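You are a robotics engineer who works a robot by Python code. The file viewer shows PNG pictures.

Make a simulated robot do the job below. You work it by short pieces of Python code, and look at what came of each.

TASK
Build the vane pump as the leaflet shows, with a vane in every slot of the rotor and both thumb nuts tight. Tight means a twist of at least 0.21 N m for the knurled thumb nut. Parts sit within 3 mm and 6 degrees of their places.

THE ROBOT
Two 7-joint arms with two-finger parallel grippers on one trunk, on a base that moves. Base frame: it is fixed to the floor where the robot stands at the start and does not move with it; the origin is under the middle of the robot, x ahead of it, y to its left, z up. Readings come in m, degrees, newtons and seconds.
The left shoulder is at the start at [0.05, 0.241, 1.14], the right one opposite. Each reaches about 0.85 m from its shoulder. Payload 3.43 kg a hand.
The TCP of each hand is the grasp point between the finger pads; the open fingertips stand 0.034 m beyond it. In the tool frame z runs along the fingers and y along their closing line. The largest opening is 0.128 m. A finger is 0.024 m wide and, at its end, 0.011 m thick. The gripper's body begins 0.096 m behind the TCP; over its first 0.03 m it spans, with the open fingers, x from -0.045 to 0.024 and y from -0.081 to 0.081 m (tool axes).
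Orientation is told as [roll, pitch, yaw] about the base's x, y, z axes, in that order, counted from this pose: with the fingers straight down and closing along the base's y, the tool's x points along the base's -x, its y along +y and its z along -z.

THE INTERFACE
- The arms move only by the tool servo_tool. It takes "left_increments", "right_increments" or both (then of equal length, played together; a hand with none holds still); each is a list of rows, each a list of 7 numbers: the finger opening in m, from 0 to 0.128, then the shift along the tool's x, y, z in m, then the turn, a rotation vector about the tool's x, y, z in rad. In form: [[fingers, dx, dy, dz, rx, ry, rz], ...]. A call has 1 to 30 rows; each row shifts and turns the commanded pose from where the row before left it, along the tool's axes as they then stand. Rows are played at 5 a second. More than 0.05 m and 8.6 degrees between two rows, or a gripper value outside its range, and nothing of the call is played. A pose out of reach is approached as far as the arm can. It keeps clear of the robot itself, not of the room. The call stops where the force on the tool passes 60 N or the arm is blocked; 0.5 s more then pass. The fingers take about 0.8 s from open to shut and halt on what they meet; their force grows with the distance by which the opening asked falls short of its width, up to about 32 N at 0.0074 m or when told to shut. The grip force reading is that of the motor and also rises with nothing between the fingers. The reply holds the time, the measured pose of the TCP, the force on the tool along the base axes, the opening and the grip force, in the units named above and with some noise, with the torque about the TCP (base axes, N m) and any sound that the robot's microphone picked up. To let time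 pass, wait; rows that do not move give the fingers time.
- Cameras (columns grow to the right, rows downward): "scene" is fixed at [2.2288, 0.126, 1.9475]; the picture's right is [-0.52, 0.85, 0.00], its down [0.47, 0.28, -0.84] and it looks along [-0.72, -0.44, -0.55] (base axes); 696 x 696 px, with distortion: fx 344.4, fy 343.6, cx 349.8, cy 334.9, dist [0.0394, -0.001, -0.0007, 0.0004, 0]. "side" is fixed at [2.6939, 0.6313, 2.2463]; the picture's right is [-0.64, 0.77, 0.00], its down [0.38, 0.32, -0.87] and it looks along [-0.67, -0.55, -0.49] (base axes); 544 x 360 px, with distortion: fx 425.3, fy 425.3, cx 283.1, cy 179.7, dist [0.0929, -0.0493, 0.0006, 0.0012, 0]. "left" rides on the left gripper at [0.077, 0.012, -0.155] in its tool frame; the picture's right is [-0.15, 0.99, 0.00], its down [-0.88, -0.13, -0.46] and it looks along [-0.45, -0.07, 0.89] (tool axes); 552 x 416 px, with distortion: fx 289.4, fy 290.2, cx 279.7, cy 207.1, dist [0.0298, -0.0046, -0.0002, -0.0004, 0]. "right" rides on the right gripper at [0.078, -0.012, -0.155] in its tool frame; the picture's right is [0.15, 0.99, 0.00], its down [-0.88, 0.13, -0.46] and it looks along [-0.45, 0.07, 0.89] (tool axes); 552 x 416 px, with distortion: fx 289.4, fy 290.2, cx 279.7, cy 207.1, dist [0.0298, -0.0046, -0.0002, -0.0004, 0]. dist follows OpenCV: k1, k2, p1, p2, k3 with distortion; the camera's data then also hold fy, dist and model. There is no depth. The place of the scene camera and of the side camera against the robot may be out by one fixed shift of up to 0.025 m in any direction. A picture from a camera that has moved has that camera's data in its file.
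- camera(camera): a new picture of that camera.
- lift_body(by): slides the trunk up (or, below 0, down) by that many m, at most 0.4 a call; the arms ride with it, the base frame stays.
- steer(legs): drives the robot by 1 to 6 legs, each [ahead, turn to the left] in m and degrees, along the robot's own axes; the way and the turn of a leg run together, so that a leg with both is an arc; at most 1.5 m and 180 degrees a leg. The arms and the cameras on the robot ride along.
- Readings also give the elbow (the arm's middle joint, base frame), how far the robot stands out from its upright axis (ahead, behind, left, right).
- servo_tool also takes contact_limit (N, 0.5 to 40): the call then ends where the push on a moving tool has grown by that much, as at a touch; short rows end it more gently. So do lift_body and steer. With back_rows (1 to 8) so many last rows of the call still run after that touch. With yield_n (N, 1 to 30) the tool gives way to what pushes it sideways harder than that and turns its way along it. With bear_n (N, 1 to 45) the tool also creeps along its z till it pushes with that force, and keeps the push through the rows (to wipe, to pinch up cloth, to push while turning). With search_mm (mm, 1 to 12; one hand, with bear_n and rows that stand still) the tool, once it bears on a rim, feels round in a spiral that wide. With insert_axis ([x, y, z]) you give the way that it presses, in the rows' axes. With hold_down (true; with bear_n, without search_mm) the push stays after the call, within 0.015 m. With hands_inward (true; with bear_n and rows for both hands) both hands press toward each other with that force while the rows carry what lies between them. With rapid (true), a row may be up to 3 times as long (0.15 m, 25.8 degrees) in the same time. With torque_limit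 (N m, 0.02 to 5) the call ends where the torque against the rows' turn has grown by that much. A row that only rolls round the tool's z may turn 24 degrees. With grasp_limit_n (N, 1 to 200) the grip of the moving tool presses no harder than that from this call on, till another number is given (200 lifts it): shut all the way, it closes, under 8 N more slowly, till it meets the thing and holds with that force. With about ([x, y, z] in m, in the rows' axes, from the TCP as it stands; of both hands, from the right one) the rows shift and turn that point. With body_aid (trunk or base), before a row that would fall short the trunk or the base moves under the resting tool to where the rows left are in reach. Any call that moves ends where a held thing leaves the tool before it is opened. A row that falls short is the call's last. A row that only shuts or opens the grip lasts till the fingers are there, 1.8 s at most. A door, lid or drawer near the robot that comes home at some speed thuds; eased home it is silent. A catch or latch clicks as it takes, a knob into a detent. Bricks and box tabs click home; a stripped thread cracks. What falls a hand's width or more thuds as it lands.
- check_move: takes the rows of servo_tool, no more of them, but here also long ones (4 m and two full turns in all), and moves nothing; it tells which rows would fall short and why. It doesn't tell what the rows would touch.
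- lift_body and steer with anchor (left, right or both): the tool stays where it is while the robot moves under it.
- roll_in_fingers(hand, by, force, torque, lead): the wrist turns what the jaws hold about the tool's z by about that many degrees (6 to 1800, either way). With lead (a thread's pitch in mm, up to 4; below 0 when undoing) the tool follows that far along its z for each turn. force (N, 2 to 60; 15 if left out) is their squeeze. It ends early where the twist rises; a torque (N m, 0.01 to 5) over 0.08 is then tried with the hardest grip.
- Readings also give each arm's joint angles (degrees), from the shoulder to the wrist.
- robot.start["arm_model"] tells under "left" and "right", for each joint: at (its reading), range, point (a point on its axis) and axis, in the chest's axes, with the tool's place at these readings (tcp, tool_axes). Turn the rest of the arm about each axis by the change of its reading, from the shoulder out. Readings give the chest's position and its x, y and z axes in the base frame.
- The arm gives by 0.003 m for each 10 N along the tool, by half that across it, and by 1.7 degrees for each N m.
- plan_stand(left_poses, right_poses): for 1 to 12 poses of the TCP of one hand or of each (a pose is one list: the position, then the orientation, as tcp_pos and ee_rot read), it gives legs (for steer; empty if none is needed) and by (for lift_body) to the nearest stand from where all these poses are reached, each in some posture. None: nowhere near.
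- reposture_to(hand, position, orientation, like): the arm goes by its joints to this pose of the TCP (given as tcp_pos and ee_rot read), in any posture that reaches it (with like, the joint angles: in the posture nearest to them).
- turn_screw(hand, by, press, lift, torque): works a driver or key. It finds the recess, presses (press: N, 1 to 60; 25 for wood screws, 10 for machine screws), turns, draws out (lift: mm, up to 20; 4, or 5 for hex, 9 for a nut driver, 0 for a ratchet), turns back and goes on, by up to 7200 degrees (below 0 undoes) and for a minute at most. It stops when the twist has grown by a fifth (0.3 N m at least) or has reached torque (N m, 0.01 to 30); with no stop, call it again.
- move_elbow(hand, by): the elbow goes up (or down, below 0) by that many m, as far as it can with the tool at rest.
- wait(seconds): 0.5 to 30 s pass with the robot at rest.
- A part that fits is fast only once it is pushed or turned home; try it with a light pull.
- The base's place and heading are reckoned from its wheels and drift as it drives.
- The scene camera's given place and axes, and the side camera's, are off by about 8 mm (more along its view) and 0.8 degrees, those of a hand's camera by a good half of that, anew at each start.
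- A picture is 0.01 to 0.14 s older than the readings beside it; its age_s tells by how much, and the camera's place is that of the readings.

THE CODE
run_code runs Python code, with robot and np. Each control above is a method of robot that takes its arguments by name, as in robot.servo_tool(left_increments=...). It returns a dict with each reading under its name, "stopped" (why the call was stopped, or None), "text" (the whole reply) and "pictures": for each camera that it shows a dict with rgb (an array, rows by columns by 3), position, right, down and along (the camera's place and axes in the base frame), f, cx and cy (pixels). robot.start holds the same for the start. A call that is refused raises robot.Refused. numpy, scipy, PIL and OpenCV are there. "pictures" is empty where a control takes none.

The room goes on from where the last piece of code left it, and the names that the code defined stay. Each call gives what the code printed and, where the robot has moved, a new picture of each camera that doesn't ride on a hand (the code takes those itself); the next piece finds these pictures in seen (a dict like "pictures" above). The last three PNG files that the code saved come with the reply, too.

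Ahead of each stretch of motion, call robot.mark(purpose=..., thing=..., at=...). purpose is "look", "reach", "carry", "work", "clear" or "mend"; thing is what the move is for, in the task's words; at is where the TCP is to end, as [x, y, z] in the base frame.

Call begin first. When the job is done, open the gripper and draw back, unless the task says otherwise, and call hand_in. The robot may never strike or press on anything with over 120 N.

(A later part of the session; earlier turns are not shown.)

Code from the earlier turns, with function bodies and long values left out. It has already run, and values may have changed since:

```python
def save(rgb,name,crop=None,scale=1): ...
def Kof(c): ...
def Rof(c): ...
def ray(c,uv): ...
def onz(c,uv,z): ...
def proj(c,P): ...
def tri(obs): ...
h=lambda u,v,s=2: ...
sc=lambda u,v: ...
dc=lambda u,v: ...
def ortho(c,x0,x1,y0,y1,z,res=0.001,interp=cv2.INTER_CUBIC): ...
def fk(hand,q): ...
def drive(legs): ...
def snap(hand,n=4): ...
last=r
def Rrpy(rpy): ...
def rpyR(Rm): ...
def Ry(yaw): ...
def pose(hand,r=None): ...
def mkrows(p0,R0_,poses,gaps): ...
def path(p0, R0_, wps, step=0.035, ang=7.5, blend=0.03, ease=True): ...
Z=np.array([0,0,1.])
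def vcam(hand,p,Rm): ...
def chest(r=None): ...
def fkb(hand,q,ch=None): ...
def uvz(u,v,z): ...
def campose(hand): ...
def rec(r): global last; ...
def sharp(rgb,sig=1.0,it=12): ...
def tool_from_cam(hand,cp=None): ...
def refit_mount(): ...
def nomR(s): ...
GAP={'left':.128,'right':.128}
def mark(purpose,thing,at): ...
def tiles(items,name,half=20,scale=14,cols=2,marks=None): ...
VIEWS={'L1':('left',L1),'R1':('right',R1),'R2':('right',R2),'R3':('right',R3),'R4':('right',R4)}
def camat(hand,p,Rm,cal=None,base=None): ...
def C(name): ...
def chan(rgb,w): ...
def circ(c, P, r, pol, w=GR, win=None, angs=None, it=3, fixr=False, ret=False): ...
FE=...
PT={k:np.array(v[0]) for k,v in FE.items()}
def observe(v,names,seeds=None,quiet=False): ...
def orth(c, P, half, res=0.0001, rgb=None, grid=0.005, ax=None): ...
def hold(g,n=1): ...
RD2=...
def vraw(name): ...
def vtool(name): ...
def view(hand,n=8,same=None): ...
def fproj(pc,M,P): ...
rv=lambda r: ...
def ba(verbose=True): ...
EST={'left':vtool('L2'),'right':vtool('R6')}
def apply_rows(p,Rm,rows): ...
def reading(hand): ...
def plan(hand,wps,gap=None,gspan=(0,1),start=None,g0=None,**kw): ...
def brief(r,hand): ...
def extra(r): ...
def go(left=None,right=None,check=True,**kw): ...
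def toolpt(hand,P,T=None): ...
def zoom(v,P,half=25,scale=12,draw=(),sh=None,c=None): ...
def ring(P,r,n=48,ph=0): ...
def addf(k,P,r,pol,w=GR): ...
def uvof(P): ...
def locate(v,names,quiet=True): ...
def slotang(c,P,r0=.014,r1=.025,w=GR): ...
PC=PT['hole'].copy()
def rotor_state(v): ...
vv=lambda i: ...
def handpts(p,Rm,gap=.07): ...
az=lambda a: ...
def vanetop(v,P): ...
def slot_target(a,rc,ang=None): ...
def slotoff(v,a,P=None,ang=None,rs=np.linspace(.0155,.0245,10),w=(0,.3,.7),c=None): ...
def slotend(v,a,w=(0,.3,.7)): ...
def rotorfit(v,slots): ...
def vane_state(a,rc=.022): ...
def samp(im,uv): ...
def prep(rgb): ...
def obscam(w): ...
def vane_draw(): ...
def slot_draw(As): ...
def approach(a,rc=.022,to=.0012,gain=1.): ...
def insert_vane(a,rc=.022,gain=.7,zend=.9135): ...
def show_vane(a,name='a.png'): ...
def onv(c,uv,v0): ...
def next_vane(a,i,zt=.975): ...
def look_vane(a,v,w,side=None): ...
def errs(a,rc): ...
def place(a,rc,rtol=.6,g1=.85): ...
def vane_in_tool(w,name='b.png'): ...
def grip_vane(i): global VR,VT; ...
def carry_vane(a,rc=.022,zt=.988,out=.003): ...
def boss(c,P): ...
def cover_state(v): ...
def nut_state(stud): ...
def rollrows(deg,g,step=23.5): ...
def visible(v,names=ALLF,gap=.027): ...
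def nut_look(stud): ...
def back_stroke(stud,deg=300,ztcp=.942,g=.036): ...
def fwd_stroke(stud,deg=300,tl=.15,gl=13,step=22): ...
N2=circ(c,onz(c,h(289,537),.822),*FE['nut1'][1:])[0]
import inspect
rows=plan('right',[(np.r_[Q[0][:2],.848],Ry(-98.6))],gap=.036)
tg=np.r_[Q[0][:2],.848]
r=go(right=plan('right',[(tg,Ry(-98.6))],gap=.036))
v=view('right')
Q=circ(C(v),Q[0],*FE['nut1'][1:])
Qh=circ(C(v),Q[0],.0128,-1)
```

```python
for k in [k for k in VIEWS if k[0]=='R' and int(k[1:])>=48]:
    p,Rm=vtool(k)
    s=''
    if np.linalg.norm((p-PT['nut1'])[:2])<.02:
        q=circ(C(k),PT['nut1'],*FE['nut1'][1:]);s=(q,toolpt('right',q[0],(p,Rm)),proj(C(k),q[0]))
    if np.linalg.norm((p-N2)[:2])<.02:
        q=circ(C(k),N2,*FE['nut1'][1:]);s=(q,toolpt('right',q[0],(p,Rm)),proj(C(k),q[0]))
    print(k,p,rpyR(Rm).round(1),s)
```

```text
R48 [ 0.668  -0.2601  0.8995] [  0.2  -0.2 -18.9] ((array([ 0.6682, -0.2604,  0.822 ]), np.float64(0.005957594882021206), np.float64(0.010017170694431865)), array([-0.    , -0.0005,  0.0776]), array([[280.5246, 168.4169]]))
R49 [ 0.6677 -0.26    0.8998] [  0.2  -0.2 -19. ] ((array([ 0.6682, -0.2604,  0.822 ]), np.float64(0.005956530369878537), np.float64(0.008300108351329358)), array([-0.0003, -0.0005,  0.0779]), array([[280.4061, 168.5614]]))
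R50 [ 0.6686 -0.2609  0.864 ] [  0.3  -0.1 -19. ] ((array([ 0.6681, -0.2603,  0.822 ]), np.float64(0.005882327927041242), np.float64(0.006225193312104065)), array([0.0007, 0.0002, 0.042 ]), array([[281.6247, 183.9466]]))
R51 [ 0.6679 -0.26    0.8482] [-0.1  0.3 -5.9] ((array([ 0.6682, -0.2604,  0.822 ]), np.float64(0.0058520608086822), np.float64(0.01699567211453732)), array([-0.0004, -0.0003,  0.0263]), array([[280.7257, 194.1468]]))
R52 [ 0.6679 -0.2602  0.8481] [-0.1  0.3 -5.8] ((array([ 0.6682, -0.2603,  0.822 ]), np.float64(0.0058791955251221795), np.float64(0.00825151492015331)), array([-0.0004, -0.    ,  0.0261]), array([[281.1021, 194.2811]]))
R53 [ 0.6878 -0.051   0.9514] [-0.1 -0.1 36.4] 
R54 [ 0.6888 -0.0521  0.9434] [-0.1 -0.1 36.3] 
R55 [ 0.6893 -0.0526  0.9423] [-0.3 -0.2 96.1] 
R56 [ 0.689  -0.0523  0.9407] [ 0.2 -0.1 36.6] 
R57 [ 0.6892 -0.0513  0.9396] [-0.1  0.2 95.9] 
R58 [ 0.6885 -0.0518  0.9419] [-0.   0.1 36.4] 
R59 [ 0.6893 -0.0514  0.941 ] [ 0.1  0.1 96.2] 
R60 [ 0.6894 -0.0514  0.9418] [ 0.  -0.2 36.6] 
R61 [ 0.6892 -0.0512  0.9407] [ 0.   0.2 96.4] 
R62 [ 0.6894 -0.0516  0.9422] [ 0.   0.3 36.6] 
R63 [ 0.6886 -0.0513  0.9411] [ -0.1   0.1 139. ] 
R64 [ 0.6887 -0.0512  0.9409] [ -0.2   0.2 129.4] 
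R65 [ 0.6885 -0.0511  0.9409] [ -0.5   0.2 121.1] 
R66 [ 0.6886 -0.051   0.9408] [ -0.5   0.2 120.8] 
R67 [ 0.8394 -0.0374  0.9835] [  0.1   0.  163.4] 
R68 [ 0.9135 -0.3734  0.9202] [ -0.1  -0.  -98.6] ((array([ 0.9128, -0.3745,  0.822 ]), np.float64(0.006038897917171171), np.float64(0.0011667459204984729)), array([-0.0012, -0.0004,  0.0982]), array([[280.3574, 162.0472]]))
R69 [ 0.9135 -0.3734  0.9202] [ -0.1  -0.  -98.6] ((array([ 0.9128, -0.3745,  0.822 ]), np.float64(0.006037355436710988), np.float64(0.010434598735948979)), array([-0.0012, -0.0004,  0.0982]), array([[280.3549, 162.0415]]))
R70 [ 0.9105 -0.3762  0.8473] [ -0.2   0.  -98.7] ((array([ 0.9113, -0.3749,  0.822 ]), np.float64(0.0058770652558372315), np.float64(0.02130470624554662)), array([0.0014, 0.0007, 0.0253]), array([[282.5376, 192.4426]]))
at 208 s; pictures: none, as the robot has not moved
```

```python
r=go(right=[[.036,.0014,.0006,0,0,0,0]]+hold(.036)+hold(0))
v=view('right');EST['right']=vtool(v)
Q=circ(C(v),Q[0],*FE['nut1'][1:]);print(Q,'in tool',toolpt('right',Q[0]),proj(C(v),Q[0]))
save(np.hstack([zoom(v,Q[0],50,8,sh=(.9,10)),zoom('R52',PT['nut1'],50,8,sh=(.9,10))]),'a.png')
```

```text
right t 208.6 stop None F [0.1, -0.1, -0.2] T [0.02, 0.03, 0.01] gap 0.0259 32.5 q [93, 40, -116, 40, -70, 77, -86] el [0.6216, -0.3304, 1.1438] chest 1.1422
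   read [ 0.9131 -0.374   0.8475] [ -0.17   0.07 -98.64] read-aim mm [1.8 0.9 0.2]
   > right joints allow a turn about the tool's z of: [260.0, -80.0]
view R71 [ 0.9131 -0.374   0.8475] [ -0.17   0.07 -98.64]
(array([ 0.913 , -0.3738,  0.822 ]), np.float64(0.005895766369889377), np.float64(0.021114177758539254)) in tool [ 0.0002 -0.0001  0.0255] [[281.2101 193.847 ]]
at 209 s; pictures: scene, side, a.png
```

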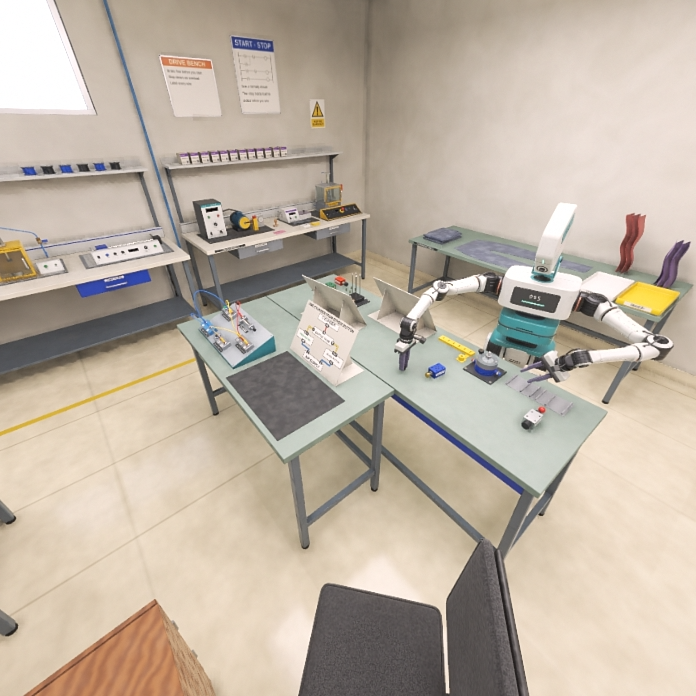

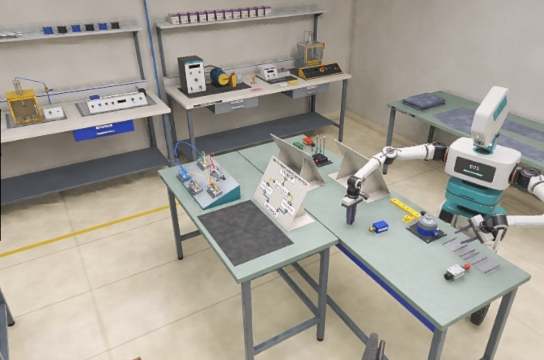

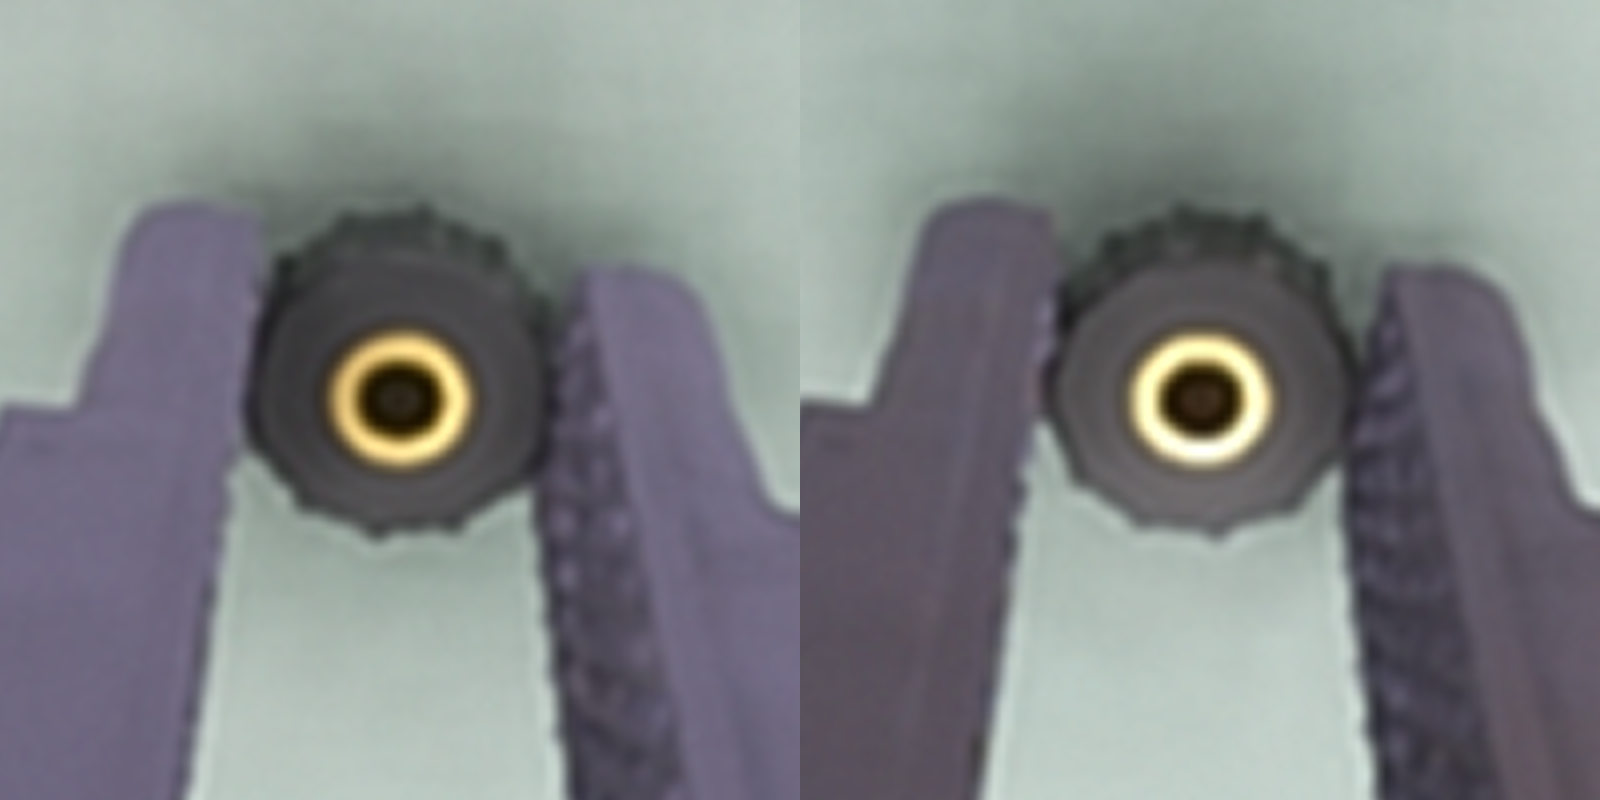

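```python
NT=np.array([0,-.0001,.0258]);NN=EST['right'][1].T@Z
for k in ['R53','R55','R66','R67','R68','R71']:
    r=RD2[k];print(k,r['right_tcp_pos'],r['right_ee_rot'],r['right_joint angles'],r['right_elbow'],r['robot x, y, heading'],r['chest position'])
am=robot.start['arm_model']['right'];print(am)
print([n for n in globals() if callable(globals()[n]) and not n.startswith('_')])
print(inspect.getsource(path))
```

```text
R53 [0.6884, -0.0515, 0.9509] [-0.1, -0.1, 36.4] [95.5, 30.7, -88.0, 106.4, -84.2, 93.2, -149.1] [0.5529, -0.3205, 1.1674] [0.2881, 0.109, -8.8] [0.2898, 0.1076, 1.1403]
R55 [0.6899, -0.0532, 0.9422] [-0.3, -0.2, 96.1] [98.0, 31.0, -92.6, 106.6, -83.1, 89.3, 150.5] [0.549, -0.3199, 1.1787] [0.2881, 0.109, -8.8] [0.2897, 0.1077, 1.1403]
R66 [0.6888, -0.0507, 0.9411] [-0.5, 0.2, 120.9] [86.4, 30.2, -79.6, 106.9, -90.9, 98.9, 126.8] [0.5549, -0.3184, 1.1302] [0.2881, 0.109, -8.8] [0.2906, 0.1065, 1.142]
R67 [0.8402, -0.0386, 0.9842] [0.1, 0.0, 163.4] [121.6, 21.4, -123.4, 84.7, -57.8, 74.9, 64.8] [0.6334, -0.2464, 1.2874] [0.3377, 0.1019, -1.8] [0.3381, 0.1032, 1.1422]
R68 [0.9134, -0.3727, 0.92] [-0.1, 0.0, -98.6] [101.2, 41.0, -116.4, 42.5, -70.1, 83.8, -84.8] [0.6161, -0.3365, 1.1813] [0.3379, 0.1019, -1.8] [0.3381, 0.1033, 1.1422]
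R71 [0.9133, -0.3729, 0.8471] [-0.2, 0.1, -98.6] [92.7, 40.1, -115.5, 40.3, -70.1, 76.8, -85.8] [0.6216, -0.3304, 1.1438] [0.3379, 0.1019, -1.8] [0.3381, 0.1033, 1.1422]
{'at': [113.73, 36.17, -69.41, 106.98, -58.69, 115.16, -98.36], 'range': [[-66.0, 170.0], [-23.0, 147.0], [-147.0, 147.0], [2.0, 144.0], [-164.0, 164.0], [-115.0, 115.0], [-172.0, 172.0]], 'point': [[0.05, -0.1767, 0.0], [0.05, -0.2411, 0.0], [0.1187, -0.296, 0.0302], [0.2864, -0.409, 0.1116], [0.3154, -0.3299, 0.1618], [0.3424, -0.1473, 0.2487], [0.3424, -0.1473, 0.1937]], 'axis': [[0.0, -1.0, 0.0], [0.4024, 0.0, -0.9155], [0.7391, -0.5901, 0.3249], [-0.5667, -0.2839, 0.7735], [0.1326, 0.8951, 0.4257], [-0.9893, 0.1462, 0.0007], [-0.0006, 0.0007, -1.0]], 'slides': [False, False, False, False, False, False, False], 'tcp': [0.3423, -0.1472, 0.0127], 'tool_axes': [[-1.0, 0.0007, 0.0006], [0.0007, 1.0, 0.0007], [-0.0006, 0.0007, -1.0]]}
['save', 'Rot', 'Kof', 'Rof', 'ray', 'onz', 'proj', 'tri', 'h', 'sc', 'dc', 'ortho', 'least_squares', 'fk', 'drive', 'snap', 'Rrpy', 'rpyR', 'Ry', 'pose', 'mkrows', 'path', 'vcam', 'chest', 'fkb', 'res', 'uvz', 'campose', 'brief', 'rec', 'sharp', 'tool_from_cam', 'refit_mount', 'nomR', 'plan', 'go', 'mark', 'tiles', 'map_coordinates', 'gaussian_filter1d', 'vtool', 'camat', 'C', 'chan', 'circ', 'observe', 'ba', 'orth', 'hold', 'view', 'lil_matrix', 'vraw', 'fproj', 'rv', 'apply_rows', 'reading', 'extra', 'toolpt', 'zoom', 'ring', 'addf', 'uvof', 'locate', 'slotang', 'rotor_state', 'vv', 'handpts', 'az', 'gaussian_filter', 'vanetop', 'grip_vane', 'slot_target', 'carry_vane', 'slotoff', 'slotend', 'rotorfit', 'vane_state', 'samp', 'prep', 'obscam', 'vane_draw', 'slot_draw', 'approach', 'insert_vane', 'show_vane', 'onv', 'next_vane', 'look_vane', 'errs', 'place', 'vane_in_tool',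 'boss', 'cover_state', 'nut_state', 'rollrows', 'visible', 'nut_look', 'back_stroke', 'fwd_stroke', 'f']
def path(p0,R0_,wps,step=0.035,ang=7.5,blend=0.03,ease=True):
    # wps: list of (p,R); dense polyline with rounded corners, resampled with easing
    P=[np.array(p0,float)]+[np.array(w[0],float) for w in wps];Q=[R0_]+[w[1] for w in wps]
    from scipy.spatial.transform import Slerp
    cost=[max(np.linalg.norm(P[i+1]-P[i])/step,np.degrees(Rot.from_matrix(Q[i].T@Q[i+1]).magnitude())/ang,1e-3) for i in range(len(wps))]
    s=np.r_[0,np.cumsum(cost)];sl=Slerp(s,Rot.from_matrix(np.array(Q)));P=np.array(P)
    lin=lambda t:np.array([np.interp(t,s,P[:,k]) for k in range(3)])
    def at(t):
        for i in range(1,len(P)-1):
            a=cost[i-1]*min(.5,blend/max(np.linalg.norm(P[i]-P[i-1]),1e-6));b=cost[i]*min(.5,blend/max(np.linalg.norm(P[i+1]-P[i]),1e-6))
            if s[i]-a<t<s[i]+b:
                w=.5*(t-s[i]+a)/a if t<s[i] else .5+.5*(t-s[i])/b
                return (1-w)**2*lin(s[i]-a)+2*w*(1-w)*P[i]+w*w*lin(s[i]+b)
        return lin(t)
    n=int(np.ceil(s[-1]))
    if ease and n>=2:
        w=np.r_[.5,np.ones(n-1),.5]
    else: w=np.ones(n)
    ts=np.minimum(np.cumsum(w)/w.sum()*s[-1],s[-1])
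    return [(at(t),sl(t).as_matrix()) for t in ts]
at 209 s; pictures: none, as the robot has not moved
```

```python
stud='studL';Rt=Ry(48)
pt=PT[stud]+Z*.006-Rt@(NT-NN*.02)-np.array([0,.001,0])
p0=EST['right'][0]
rows=plan('right',[(np.r_[p0[:2],.945],Ry(-96)),(uvz(.93,.10,.978),Ry(-50)),(np.r_[pt[:2],.978],Ry(44)),(pt,Rt)],gap=0,blend=.04)
print(len(rows));
pp,RR=EST['right']
for x in rows:
    pp,RR=apply_rows(pp,RR,[x]);print(uvof(pp),rpyR(RR).round(1),'d shaft %.3f'%np.linalg.norm((pp-PC)[:2]))
print(robot.check_move(right_increments=rows)['text'])
```

```text
24
[ 0.985  -0.0586  0.8644] [ -0.1   0.1 -98.2] d shaft 0.419
[ 0.985  -0.0586  0.8982] [ -0.1   0.  -97.3] d shaft 0.419
[ 0.9835 -0.0543  0.9283] [ -0.    0.  -96.4] d shaft 0.415
[ 0.9786 -0.04    0.9454] [  0.    0.  -91.5] d shaft 0.402
[ 0.971  -0.0183  0.9534] [  0.    0.  -84.3] d shaft 0.383
[0.9624 0.0067 0.9586] [  0.    0.  -77.1] d shaft 0.361
[0.9537 0.0317 0.9638] [  0.    0.  -69.8] d shaft 0.339
[0.945  0.0566 0.969 ] [  0.    0.  -62.6] d shaft 0.319
[0.935  0.0806 0.9737] [  0.    0.  -55.3] d shaft 0.299
[0.9209 0.1003 0.9766] [  0.    0.  -48.1] d shaft 0.277
[0.9043 0.1152 0.9779] [  0.    0.  -40.9] d shaft 0.256
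[0.8846 0.1277 0.978 ] [  0.    0.  -33.6] d shaft 0.233
[0.8645 0.14   0.978 ] [  0.    0.  -26.4] d shaft 0.210
[0.8444 0.1522 0.978 ] [  0.    0.  -19.1] d shaft 0.187
[0.8243 0.1645 0.978 ] [  0.    0.  -11.9] d shaft 0.164
[0.8042 0.1767 0.978 ] [ 0.   0.  -4.7] d shaft 0.141
[0.7841 0.189  0.978 ] [0.  0.  2.6] d shaft 0.118
[0.764  0.2012 0.978 ] [0.  0.  9.8] d shaft 0.096
[0.744  0.2135 0.978 ] [ 0.   0.  17.1] d shaft 0.075
[0.7239 0.2257 0.978 ] [ 0.   0.  24.3] d shaft 0.055
[0.7038 0.238  0.978 ] [ 0.   0.  31.5] d shaft 0.040
[0.6865 0.2485 0.9769] [ 0.   0.  38.8] d shaft 0.036
[0.6699 0.2586 0.9683] [ 0.   0.  45.4] d shaft 0.042
[0.6692 0.2591 0.9516] [ 0.  0. 48.] d shaft 0.042
every row is in reach
at 209 s; pictures: scene, side
```

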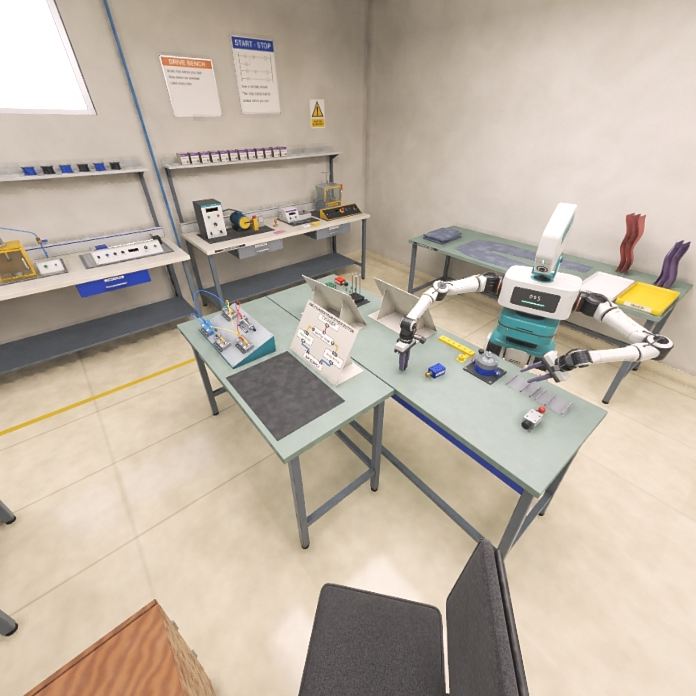

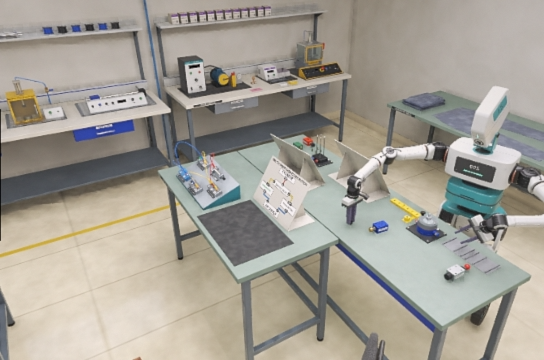

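```python
l=np.array(rows[-1]);rows2=rows[:-1]+[list(map(float,l*.7)),list(map(float,l*.3))]
mark("carry","second knurled thumb nut",pt)
r=go(right=rows2)
v=view('right');w=view('left');fs=visible(v);print(fs);locate(v,fs)
d=nut_state(stud)
p,Rm=EST['right'];q=circ(C(v),p+Rm@NT,*FE['nut1'][1:]);print(q,toolpt('right',q[0]),proj(C(v),q[0]))
save(np.hstack([np.rot90(zoom(w,PT[stud],50,8)),zoom(v,q[0],50,8,sh=(.9,10))]),'a.png')
save(np.hstack([VIEWS[w][1]['rgb'],VIEWS[v][1]['rgb']]),'b.png')
```

```text
right t 214.0 stop None F [0.2, -0.5, 0.5] T [0.01, 0.01, 0.02] gap 0.0259 31.8 q [109, 25, -102, 111, -75, 80, -147] el [0.6509, -0.2583, 1.2337] chest 1.1423
   read [0.7163 0.0311 0.9525] [-0.06 -0.22 48.04] read-aim mm [-0.8  2.4  0.9]
   > right joints allow a turn about the tool's z of: [350.0, -20.0]
view R72 [0.7163 0.0311 0.9525] [-0.06 -0.22 48.04]
view L58 [0.7379 0.1877 0.8935] [ 40.01   0.06 161.05]
['s2', 's4']
  located R72 [0.7167 0.0312 0.9523] [-0.07 -0.23 48.07] vs est mm [-0.4  2.5  0.6] rms 0.03
  nut bottom vs stud top (uvz mm) [-0.75  1.46  6.64] axis lean deg [-0.03 -0.32]
(array([0.7168, 0.0312, 0.9265]), np.float64(0.005846727973978133), np.float64(0.018685938282078825)) [ 0.     -0.0001  0.0258] [[281.1501 193.8821]]
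at 214 s; pictures: scene, side, a.png, b.png
```

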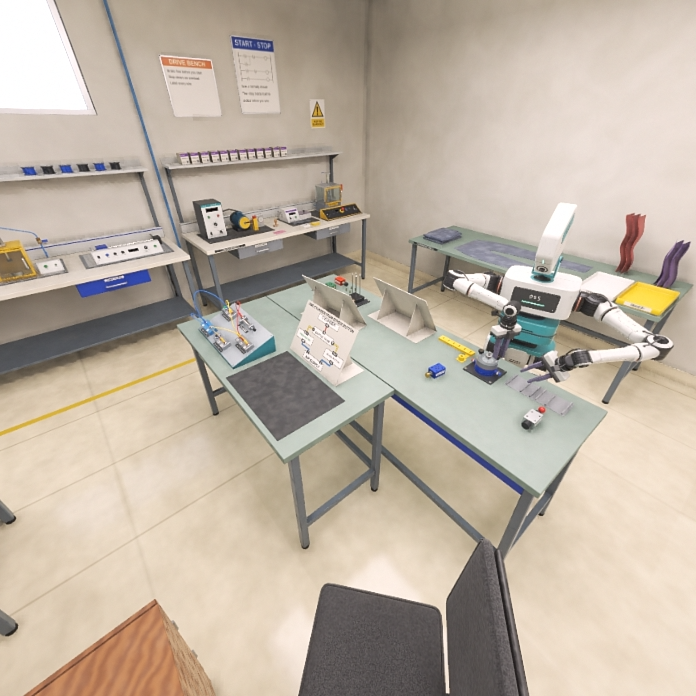

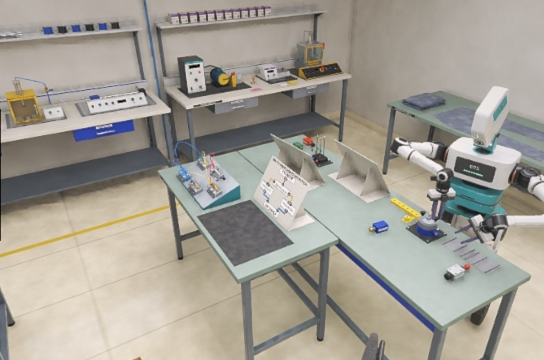

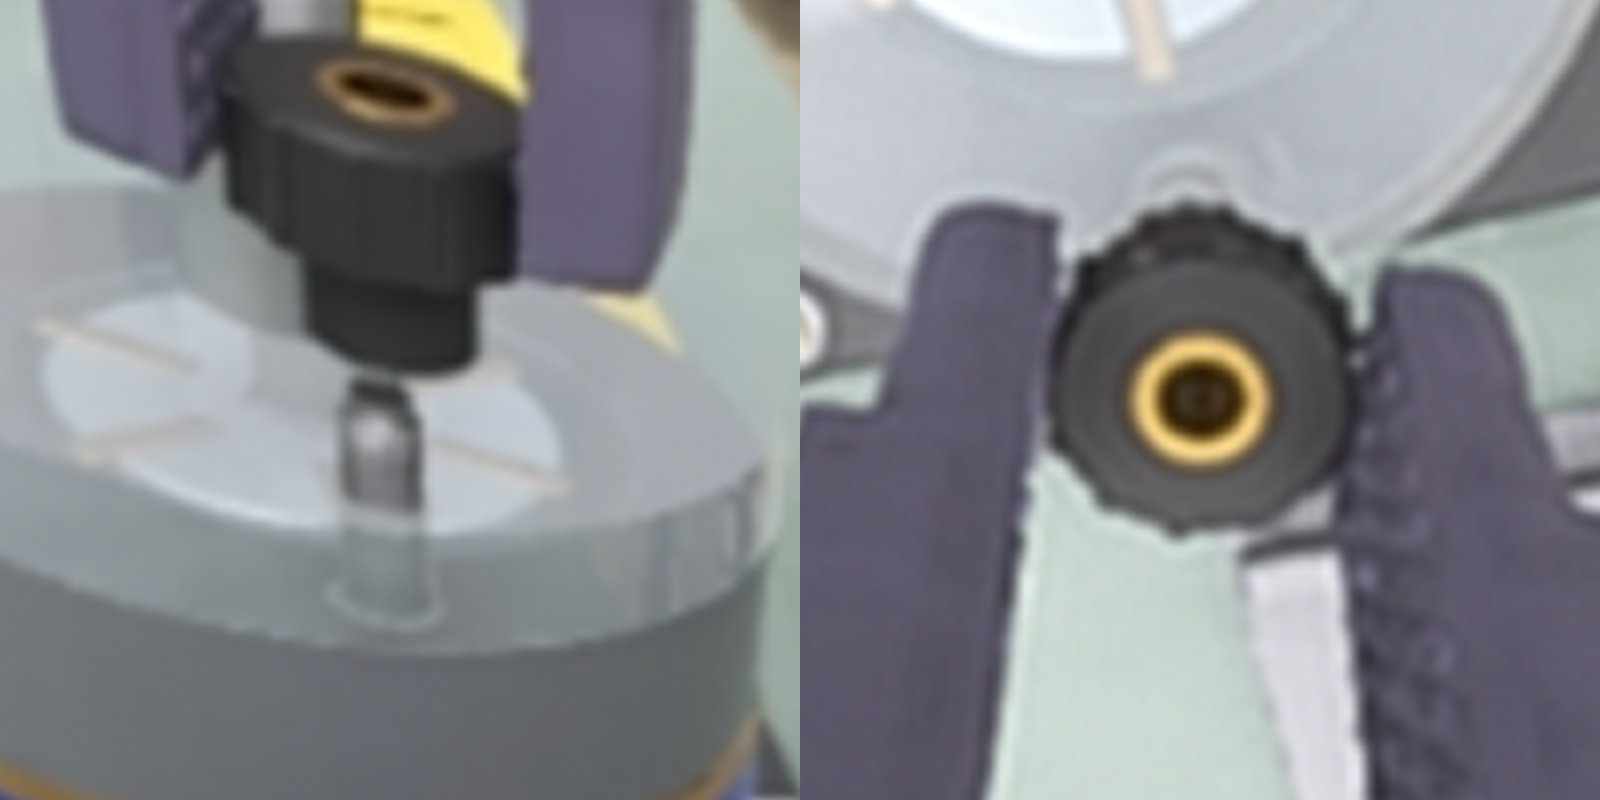

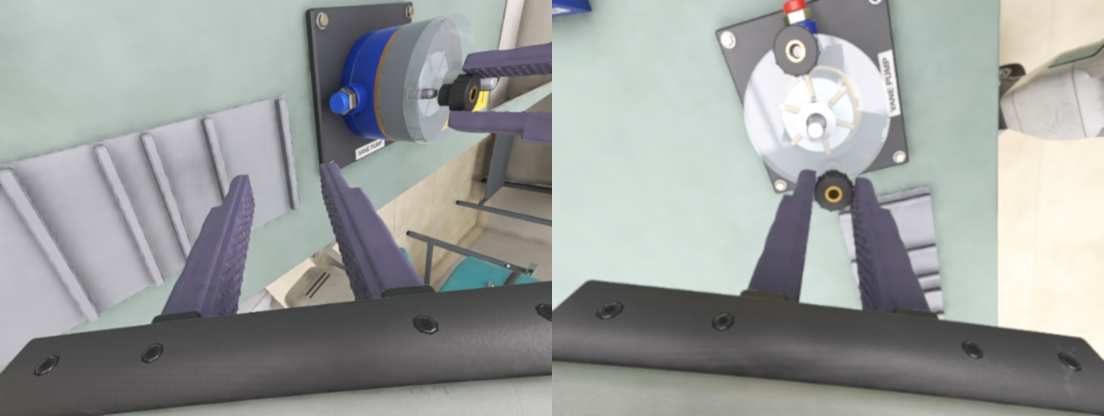

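```python
locate(v,['s2','s3','s4']);d=nut_state(stud)
q1=circ(C(v),np.r_[PT['studR'][:2],.9112],*FE['nut1'][1:]);print('nut1',q1,(q1[0]-PT['studR'])*1e3)
a=np.linspace(0,2*np.pi,40);cir=lambda P,r:np.array(P)+np.c_[np.cos(a),np.sin(a),0*a]*r
save(np.hstack([zoom(v,PT['s3'],25,16,draw=[(cir(PT['s3'],.0064),(255,0,0))]),zoom(v,np.r_[PT[stud][:2],.878],25,16,sh=(.9,10),draw=[(cir(np.r_[PT[stud][:2],.8785],.0047),(255,0,0))])]),'a.png')
```

```text
located R72 [0.7166 0.0312 0.9522] [-0.07 -0.23 48.08] vs est mm [-0.   0.  -0.1] rms 0.04
  nut bottom vs stud top (uvz mm) [-0.78  1.47  6.58] axis lean deg [-0.02 -0.31]
nut1 (array([ 0.6893, -0.052 ,  0.9112]), np.float64(0.005749188277130364), np.float64(0.002523947508806159)) [ 0.0266 -0.2933 11.3256]
at 214 s; pictures: a.png
```

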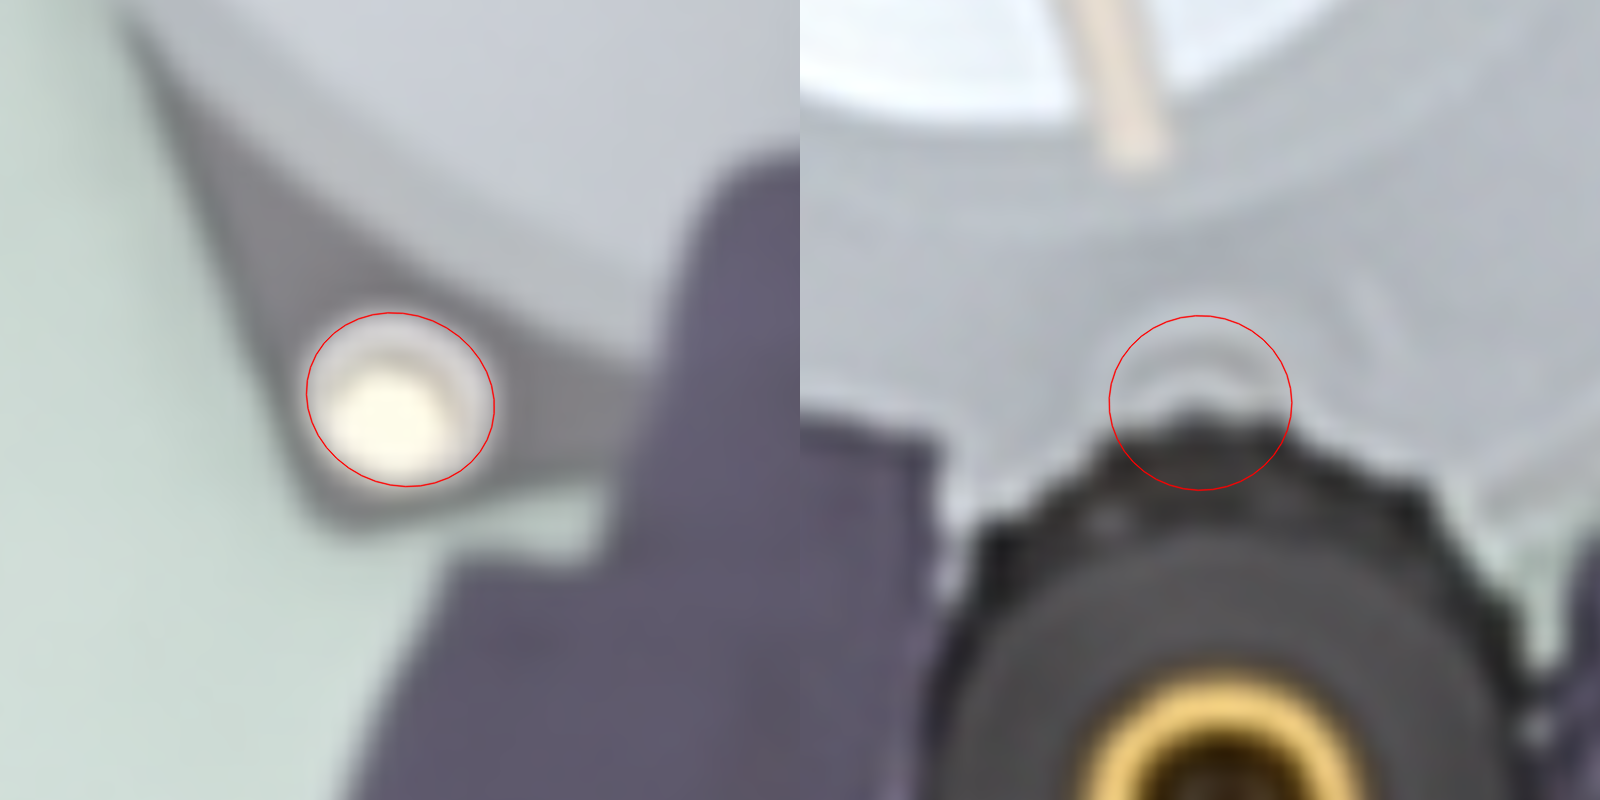

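```python
p,Rm=EST['right'];c=-d*np.array([.8,.8,0])
poses=[(p+c+Z*-.0025,Rm)]+[(p+c+Z*-(.0025+.002*k),Rm) for k in range(1,5)]
mark("carry","second knurled thumb nut",poses[-1][0])
r=go(right=mkrows(p,Rm,poses,[0]*5),contact_limit=3)
v,w,P=nut_look(stud);d=nut_state(stud)
```

```text
right t 215.5 stop stopped in row 5 (right hand): the force on the tool changed by as much as was asked; the commanded pose now lies on the row's line, as far along as the tool got F [0.3, 0.1, -0.2] T [-0.02, 0.0, -0.05] gap 0.0258 31.5 q [108, 25, -103, 111, -76, 80, -147] el [0.6523, -0.261, 1.2303] chest 1.1424
   read [0.7176 0.0291 0.9461] [-0.08 -0.22 47.97] read-aim mm [ 0.8 -0.8  4.4]
   > right joints allow a turn about the tool's z of: [350.0, -20.0]
   > stopped in row 5 (right hand): the force on the tool changed by as much as was asked; the commanded pose now lies on the row's line, as far along as the tool got
view R73 [0.7176 0.0291 0.9461] [-0.08 -0.22 47.97]
view L59 [0.7379 0.1878 0.8938] [ 39.98   0.1  161.06]
   ['s2', 's4']
  located R73 [0.7175 0.0298 0.9462] [-0.06 -0.23 47.98] vs est mm [-0.1  0.6  0. ] rms 0.01
  nut top on stud axis z 0.9213 side [ 0.35 -0.22] in tool [-0.     -0.      0.0258] tool axis off [ 0.46  0.32 16.32]
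  nut bottom vs stud top (uvz mm) [0.55 0.38 0.52] axis lean deg [-0.02 -0.32]
at 216 s; pictures: scene, side, a.png
```

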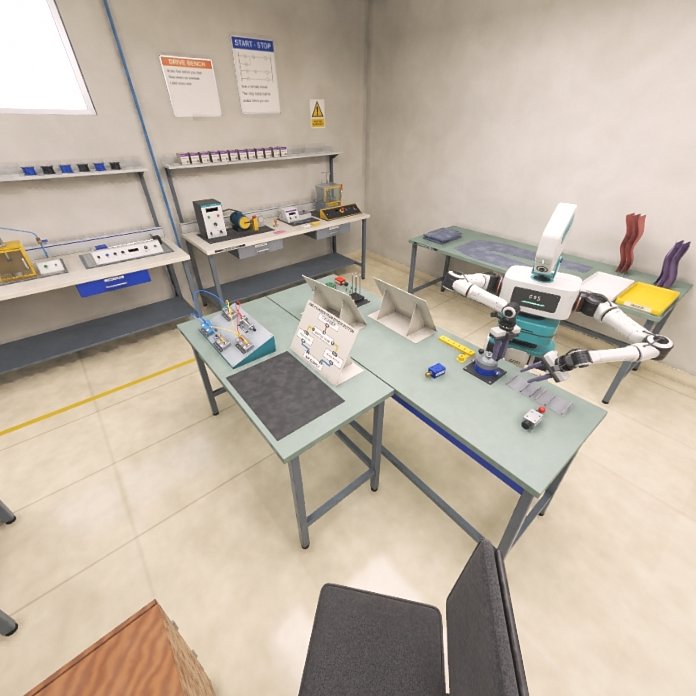

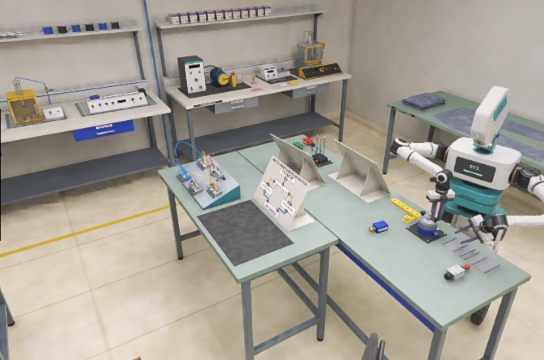

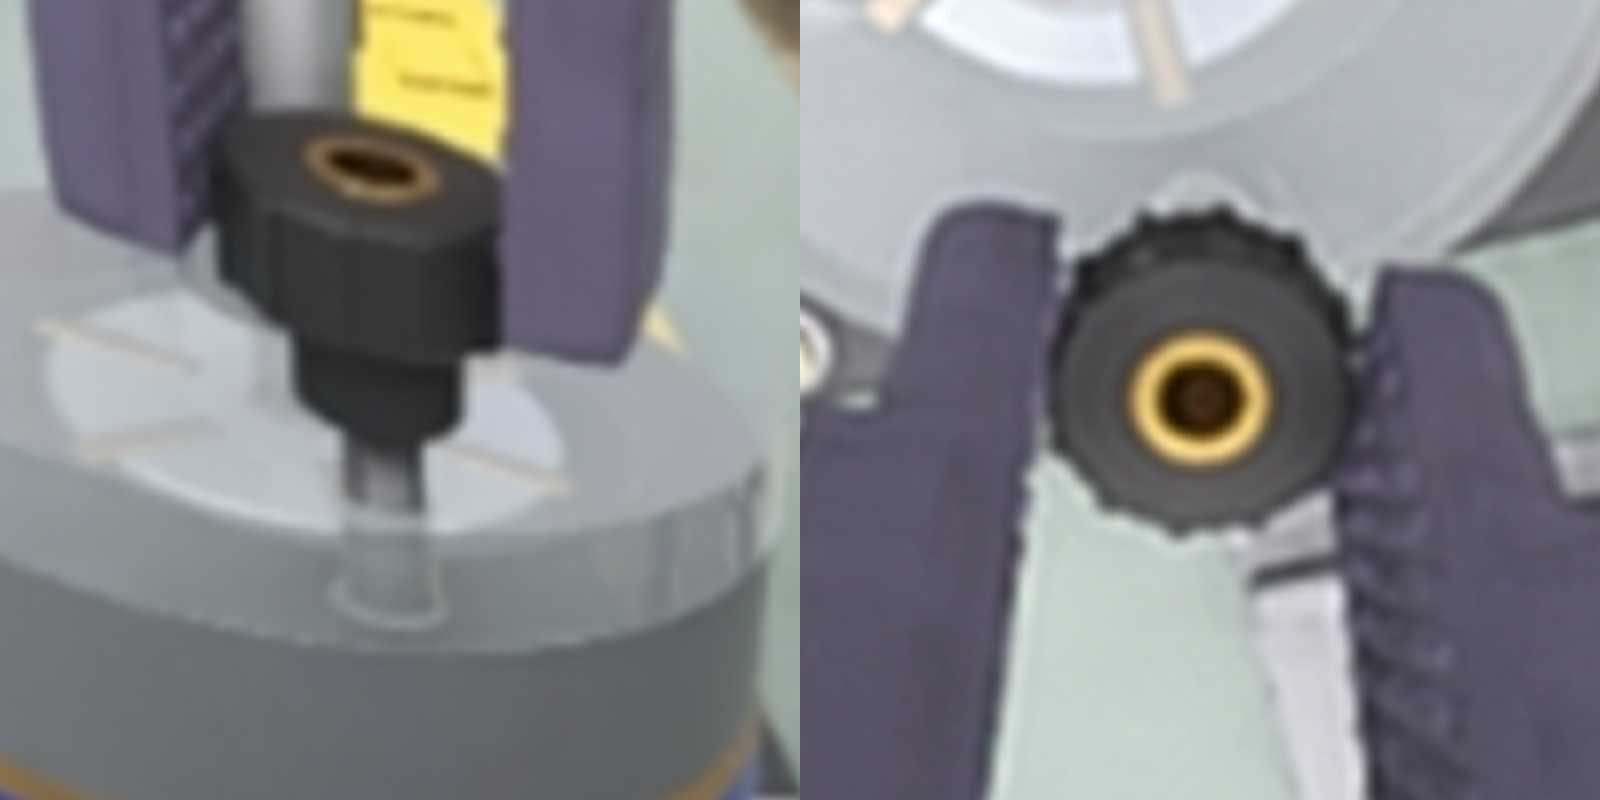

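```python
p,Rm=EST['right'];c=-d*np.array([.9,.9,0])
poses=[(p+c+Z*-(.0012*k),Rm) for k in range(1,5)]
r=go(right=mkrows(p,Rm,poses,[0]*4),contact_limit=4)
v,w,P=nut_look(stud);locate(v,['s2','s3','s4']);d=nut_state(stud)
```

```text
right t 217.1 stop stopped in row 4 (right hand): the force on the tool changed by as much as was asked; the commanded pose now lies on the row's line, as far along as the tool got F [-0.4, -0.5, 0.2] T [0.01, 0.01, -0.01] gap 0.0258 31.5 q [108, 25, -103, 111, -77, 80, -147] el [0.6514, -0.2642, 1.2298] chest 1.1423
   read [0.7162 0.0286 0.9428] [-0.   -0.19 48.06] read-aim mm [-0.7 -1.   1.4]
   > right joints allow a turn about the tool's z of: [350.0, -20.0]
   > stopped in row 4 (right hand): the force on the tool changed by as much as was asked; the commanded pose now lies on the row's line, as far along as the tool got
view R74 [0.7162 0.0286 0.9428] [-0.   -0.19 48.06]
view L60 [0.7379 0.1878 0.8934] [ 39.99   0.09 161.06]
   ['s2', 's4']
  located R74 [0.717  0.0292 0.9429] [-0.   -0.21 48.04] vs est mm [0.8 0.7 0.1] rms 0.03
  nut top on stud axis z 0.9164 side [ 0.18 -0.12] in tool [-0.     -0.      0.0258] tool axis off [ 0.09 -0.35 13.07]
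  located R74 [0.717  0.0292 0.9428] [ 0.   -0.2  48.04] vs est mm [-0.  -0.  -0.1] rms 0.05
  nut bottom vs stud top (uvz mm) [ 0.15 -0.31 -2.8 ] axis lean deg [ 0.05 -0.32]
at 217 s; pictures: scene, side, a.png
```

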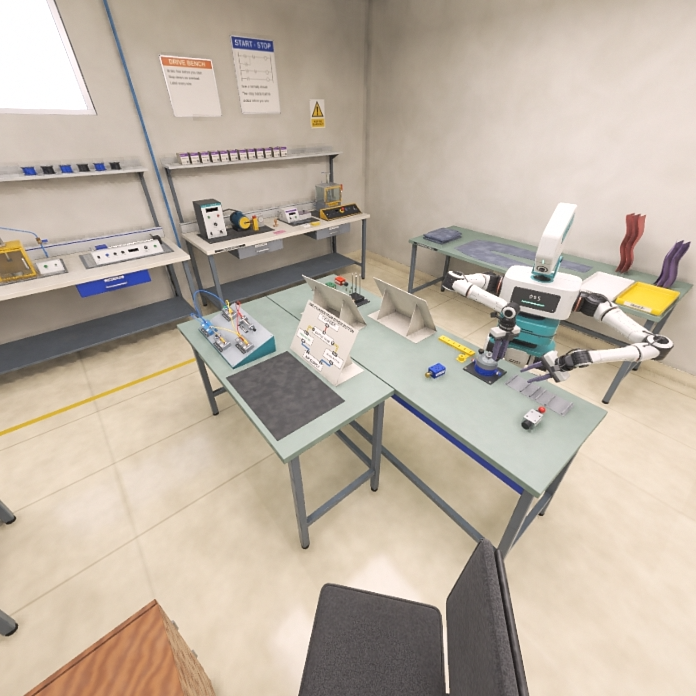

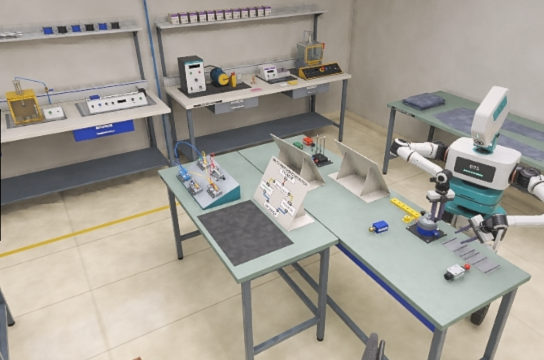

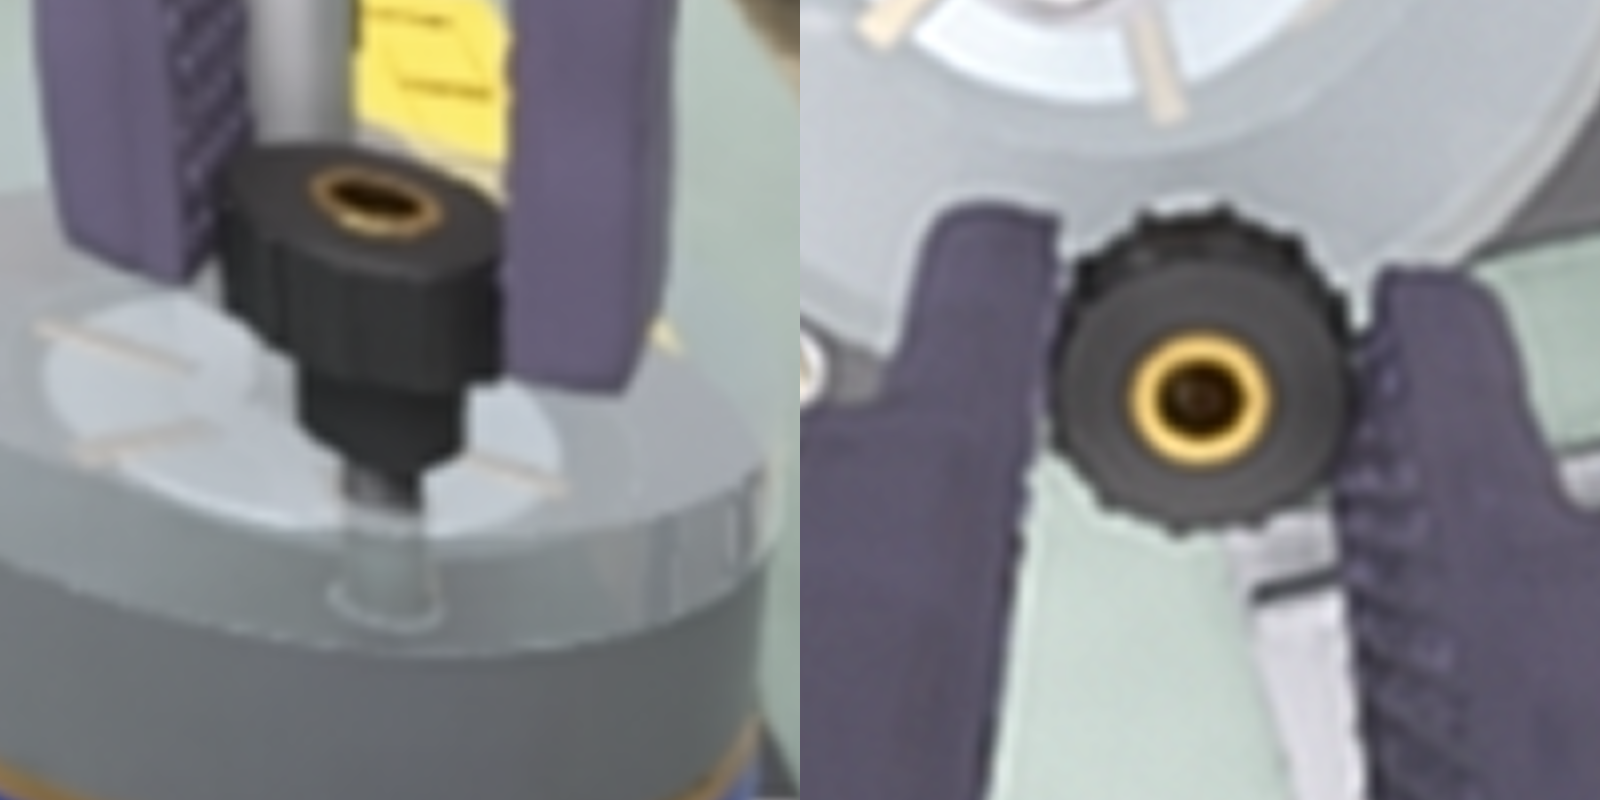

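```python
mark("work","second knurled thumb nut",np.r_[PT[stud][:2],.941])
r=go(right=rollrows(300,0,22),bear_n=3,torque_limit=.2)
v,w,P=nut_look(stud)
```

```text
right t 220.4 stop None F [2.0, 1.1, 3.1] T [0.14, -0.17, 0.04] gap 0.025 32.0 q [128, 16, -125, 111, -60, 59, 146] el [0.6241, -0.2173, 1.3221] chest 1.1423
   read [0.7172 0.0288 0.9412] [ -0.29   0.12 107.44] read-aim mm [ 0.2 -0.4 -1.6]
   > right joints allow a turn about the tool's z of: [50.0, -320.0]
view R75 [0.7172 0.0288 0.9412] [ -0.29   0.12 107.44]
view L61 [0.7379 0.1878 0.8934] [ 39.99   0.09 161.06]
   ['s1', 's3']
  located R75 [0.7169 0.0301 0.9413] [ -0.31   0.09 107.57] vs est mm [-0.3  1.3  0.1] rms 0.10
  nut top on stud axis z 0.9156 side [0.15 0.08] in tool [ 0.0003 -0.0001  0.0258] tool axis off [-0.12  0.38 11.49]
at 220 s; pictures: scene, side, a.png
```

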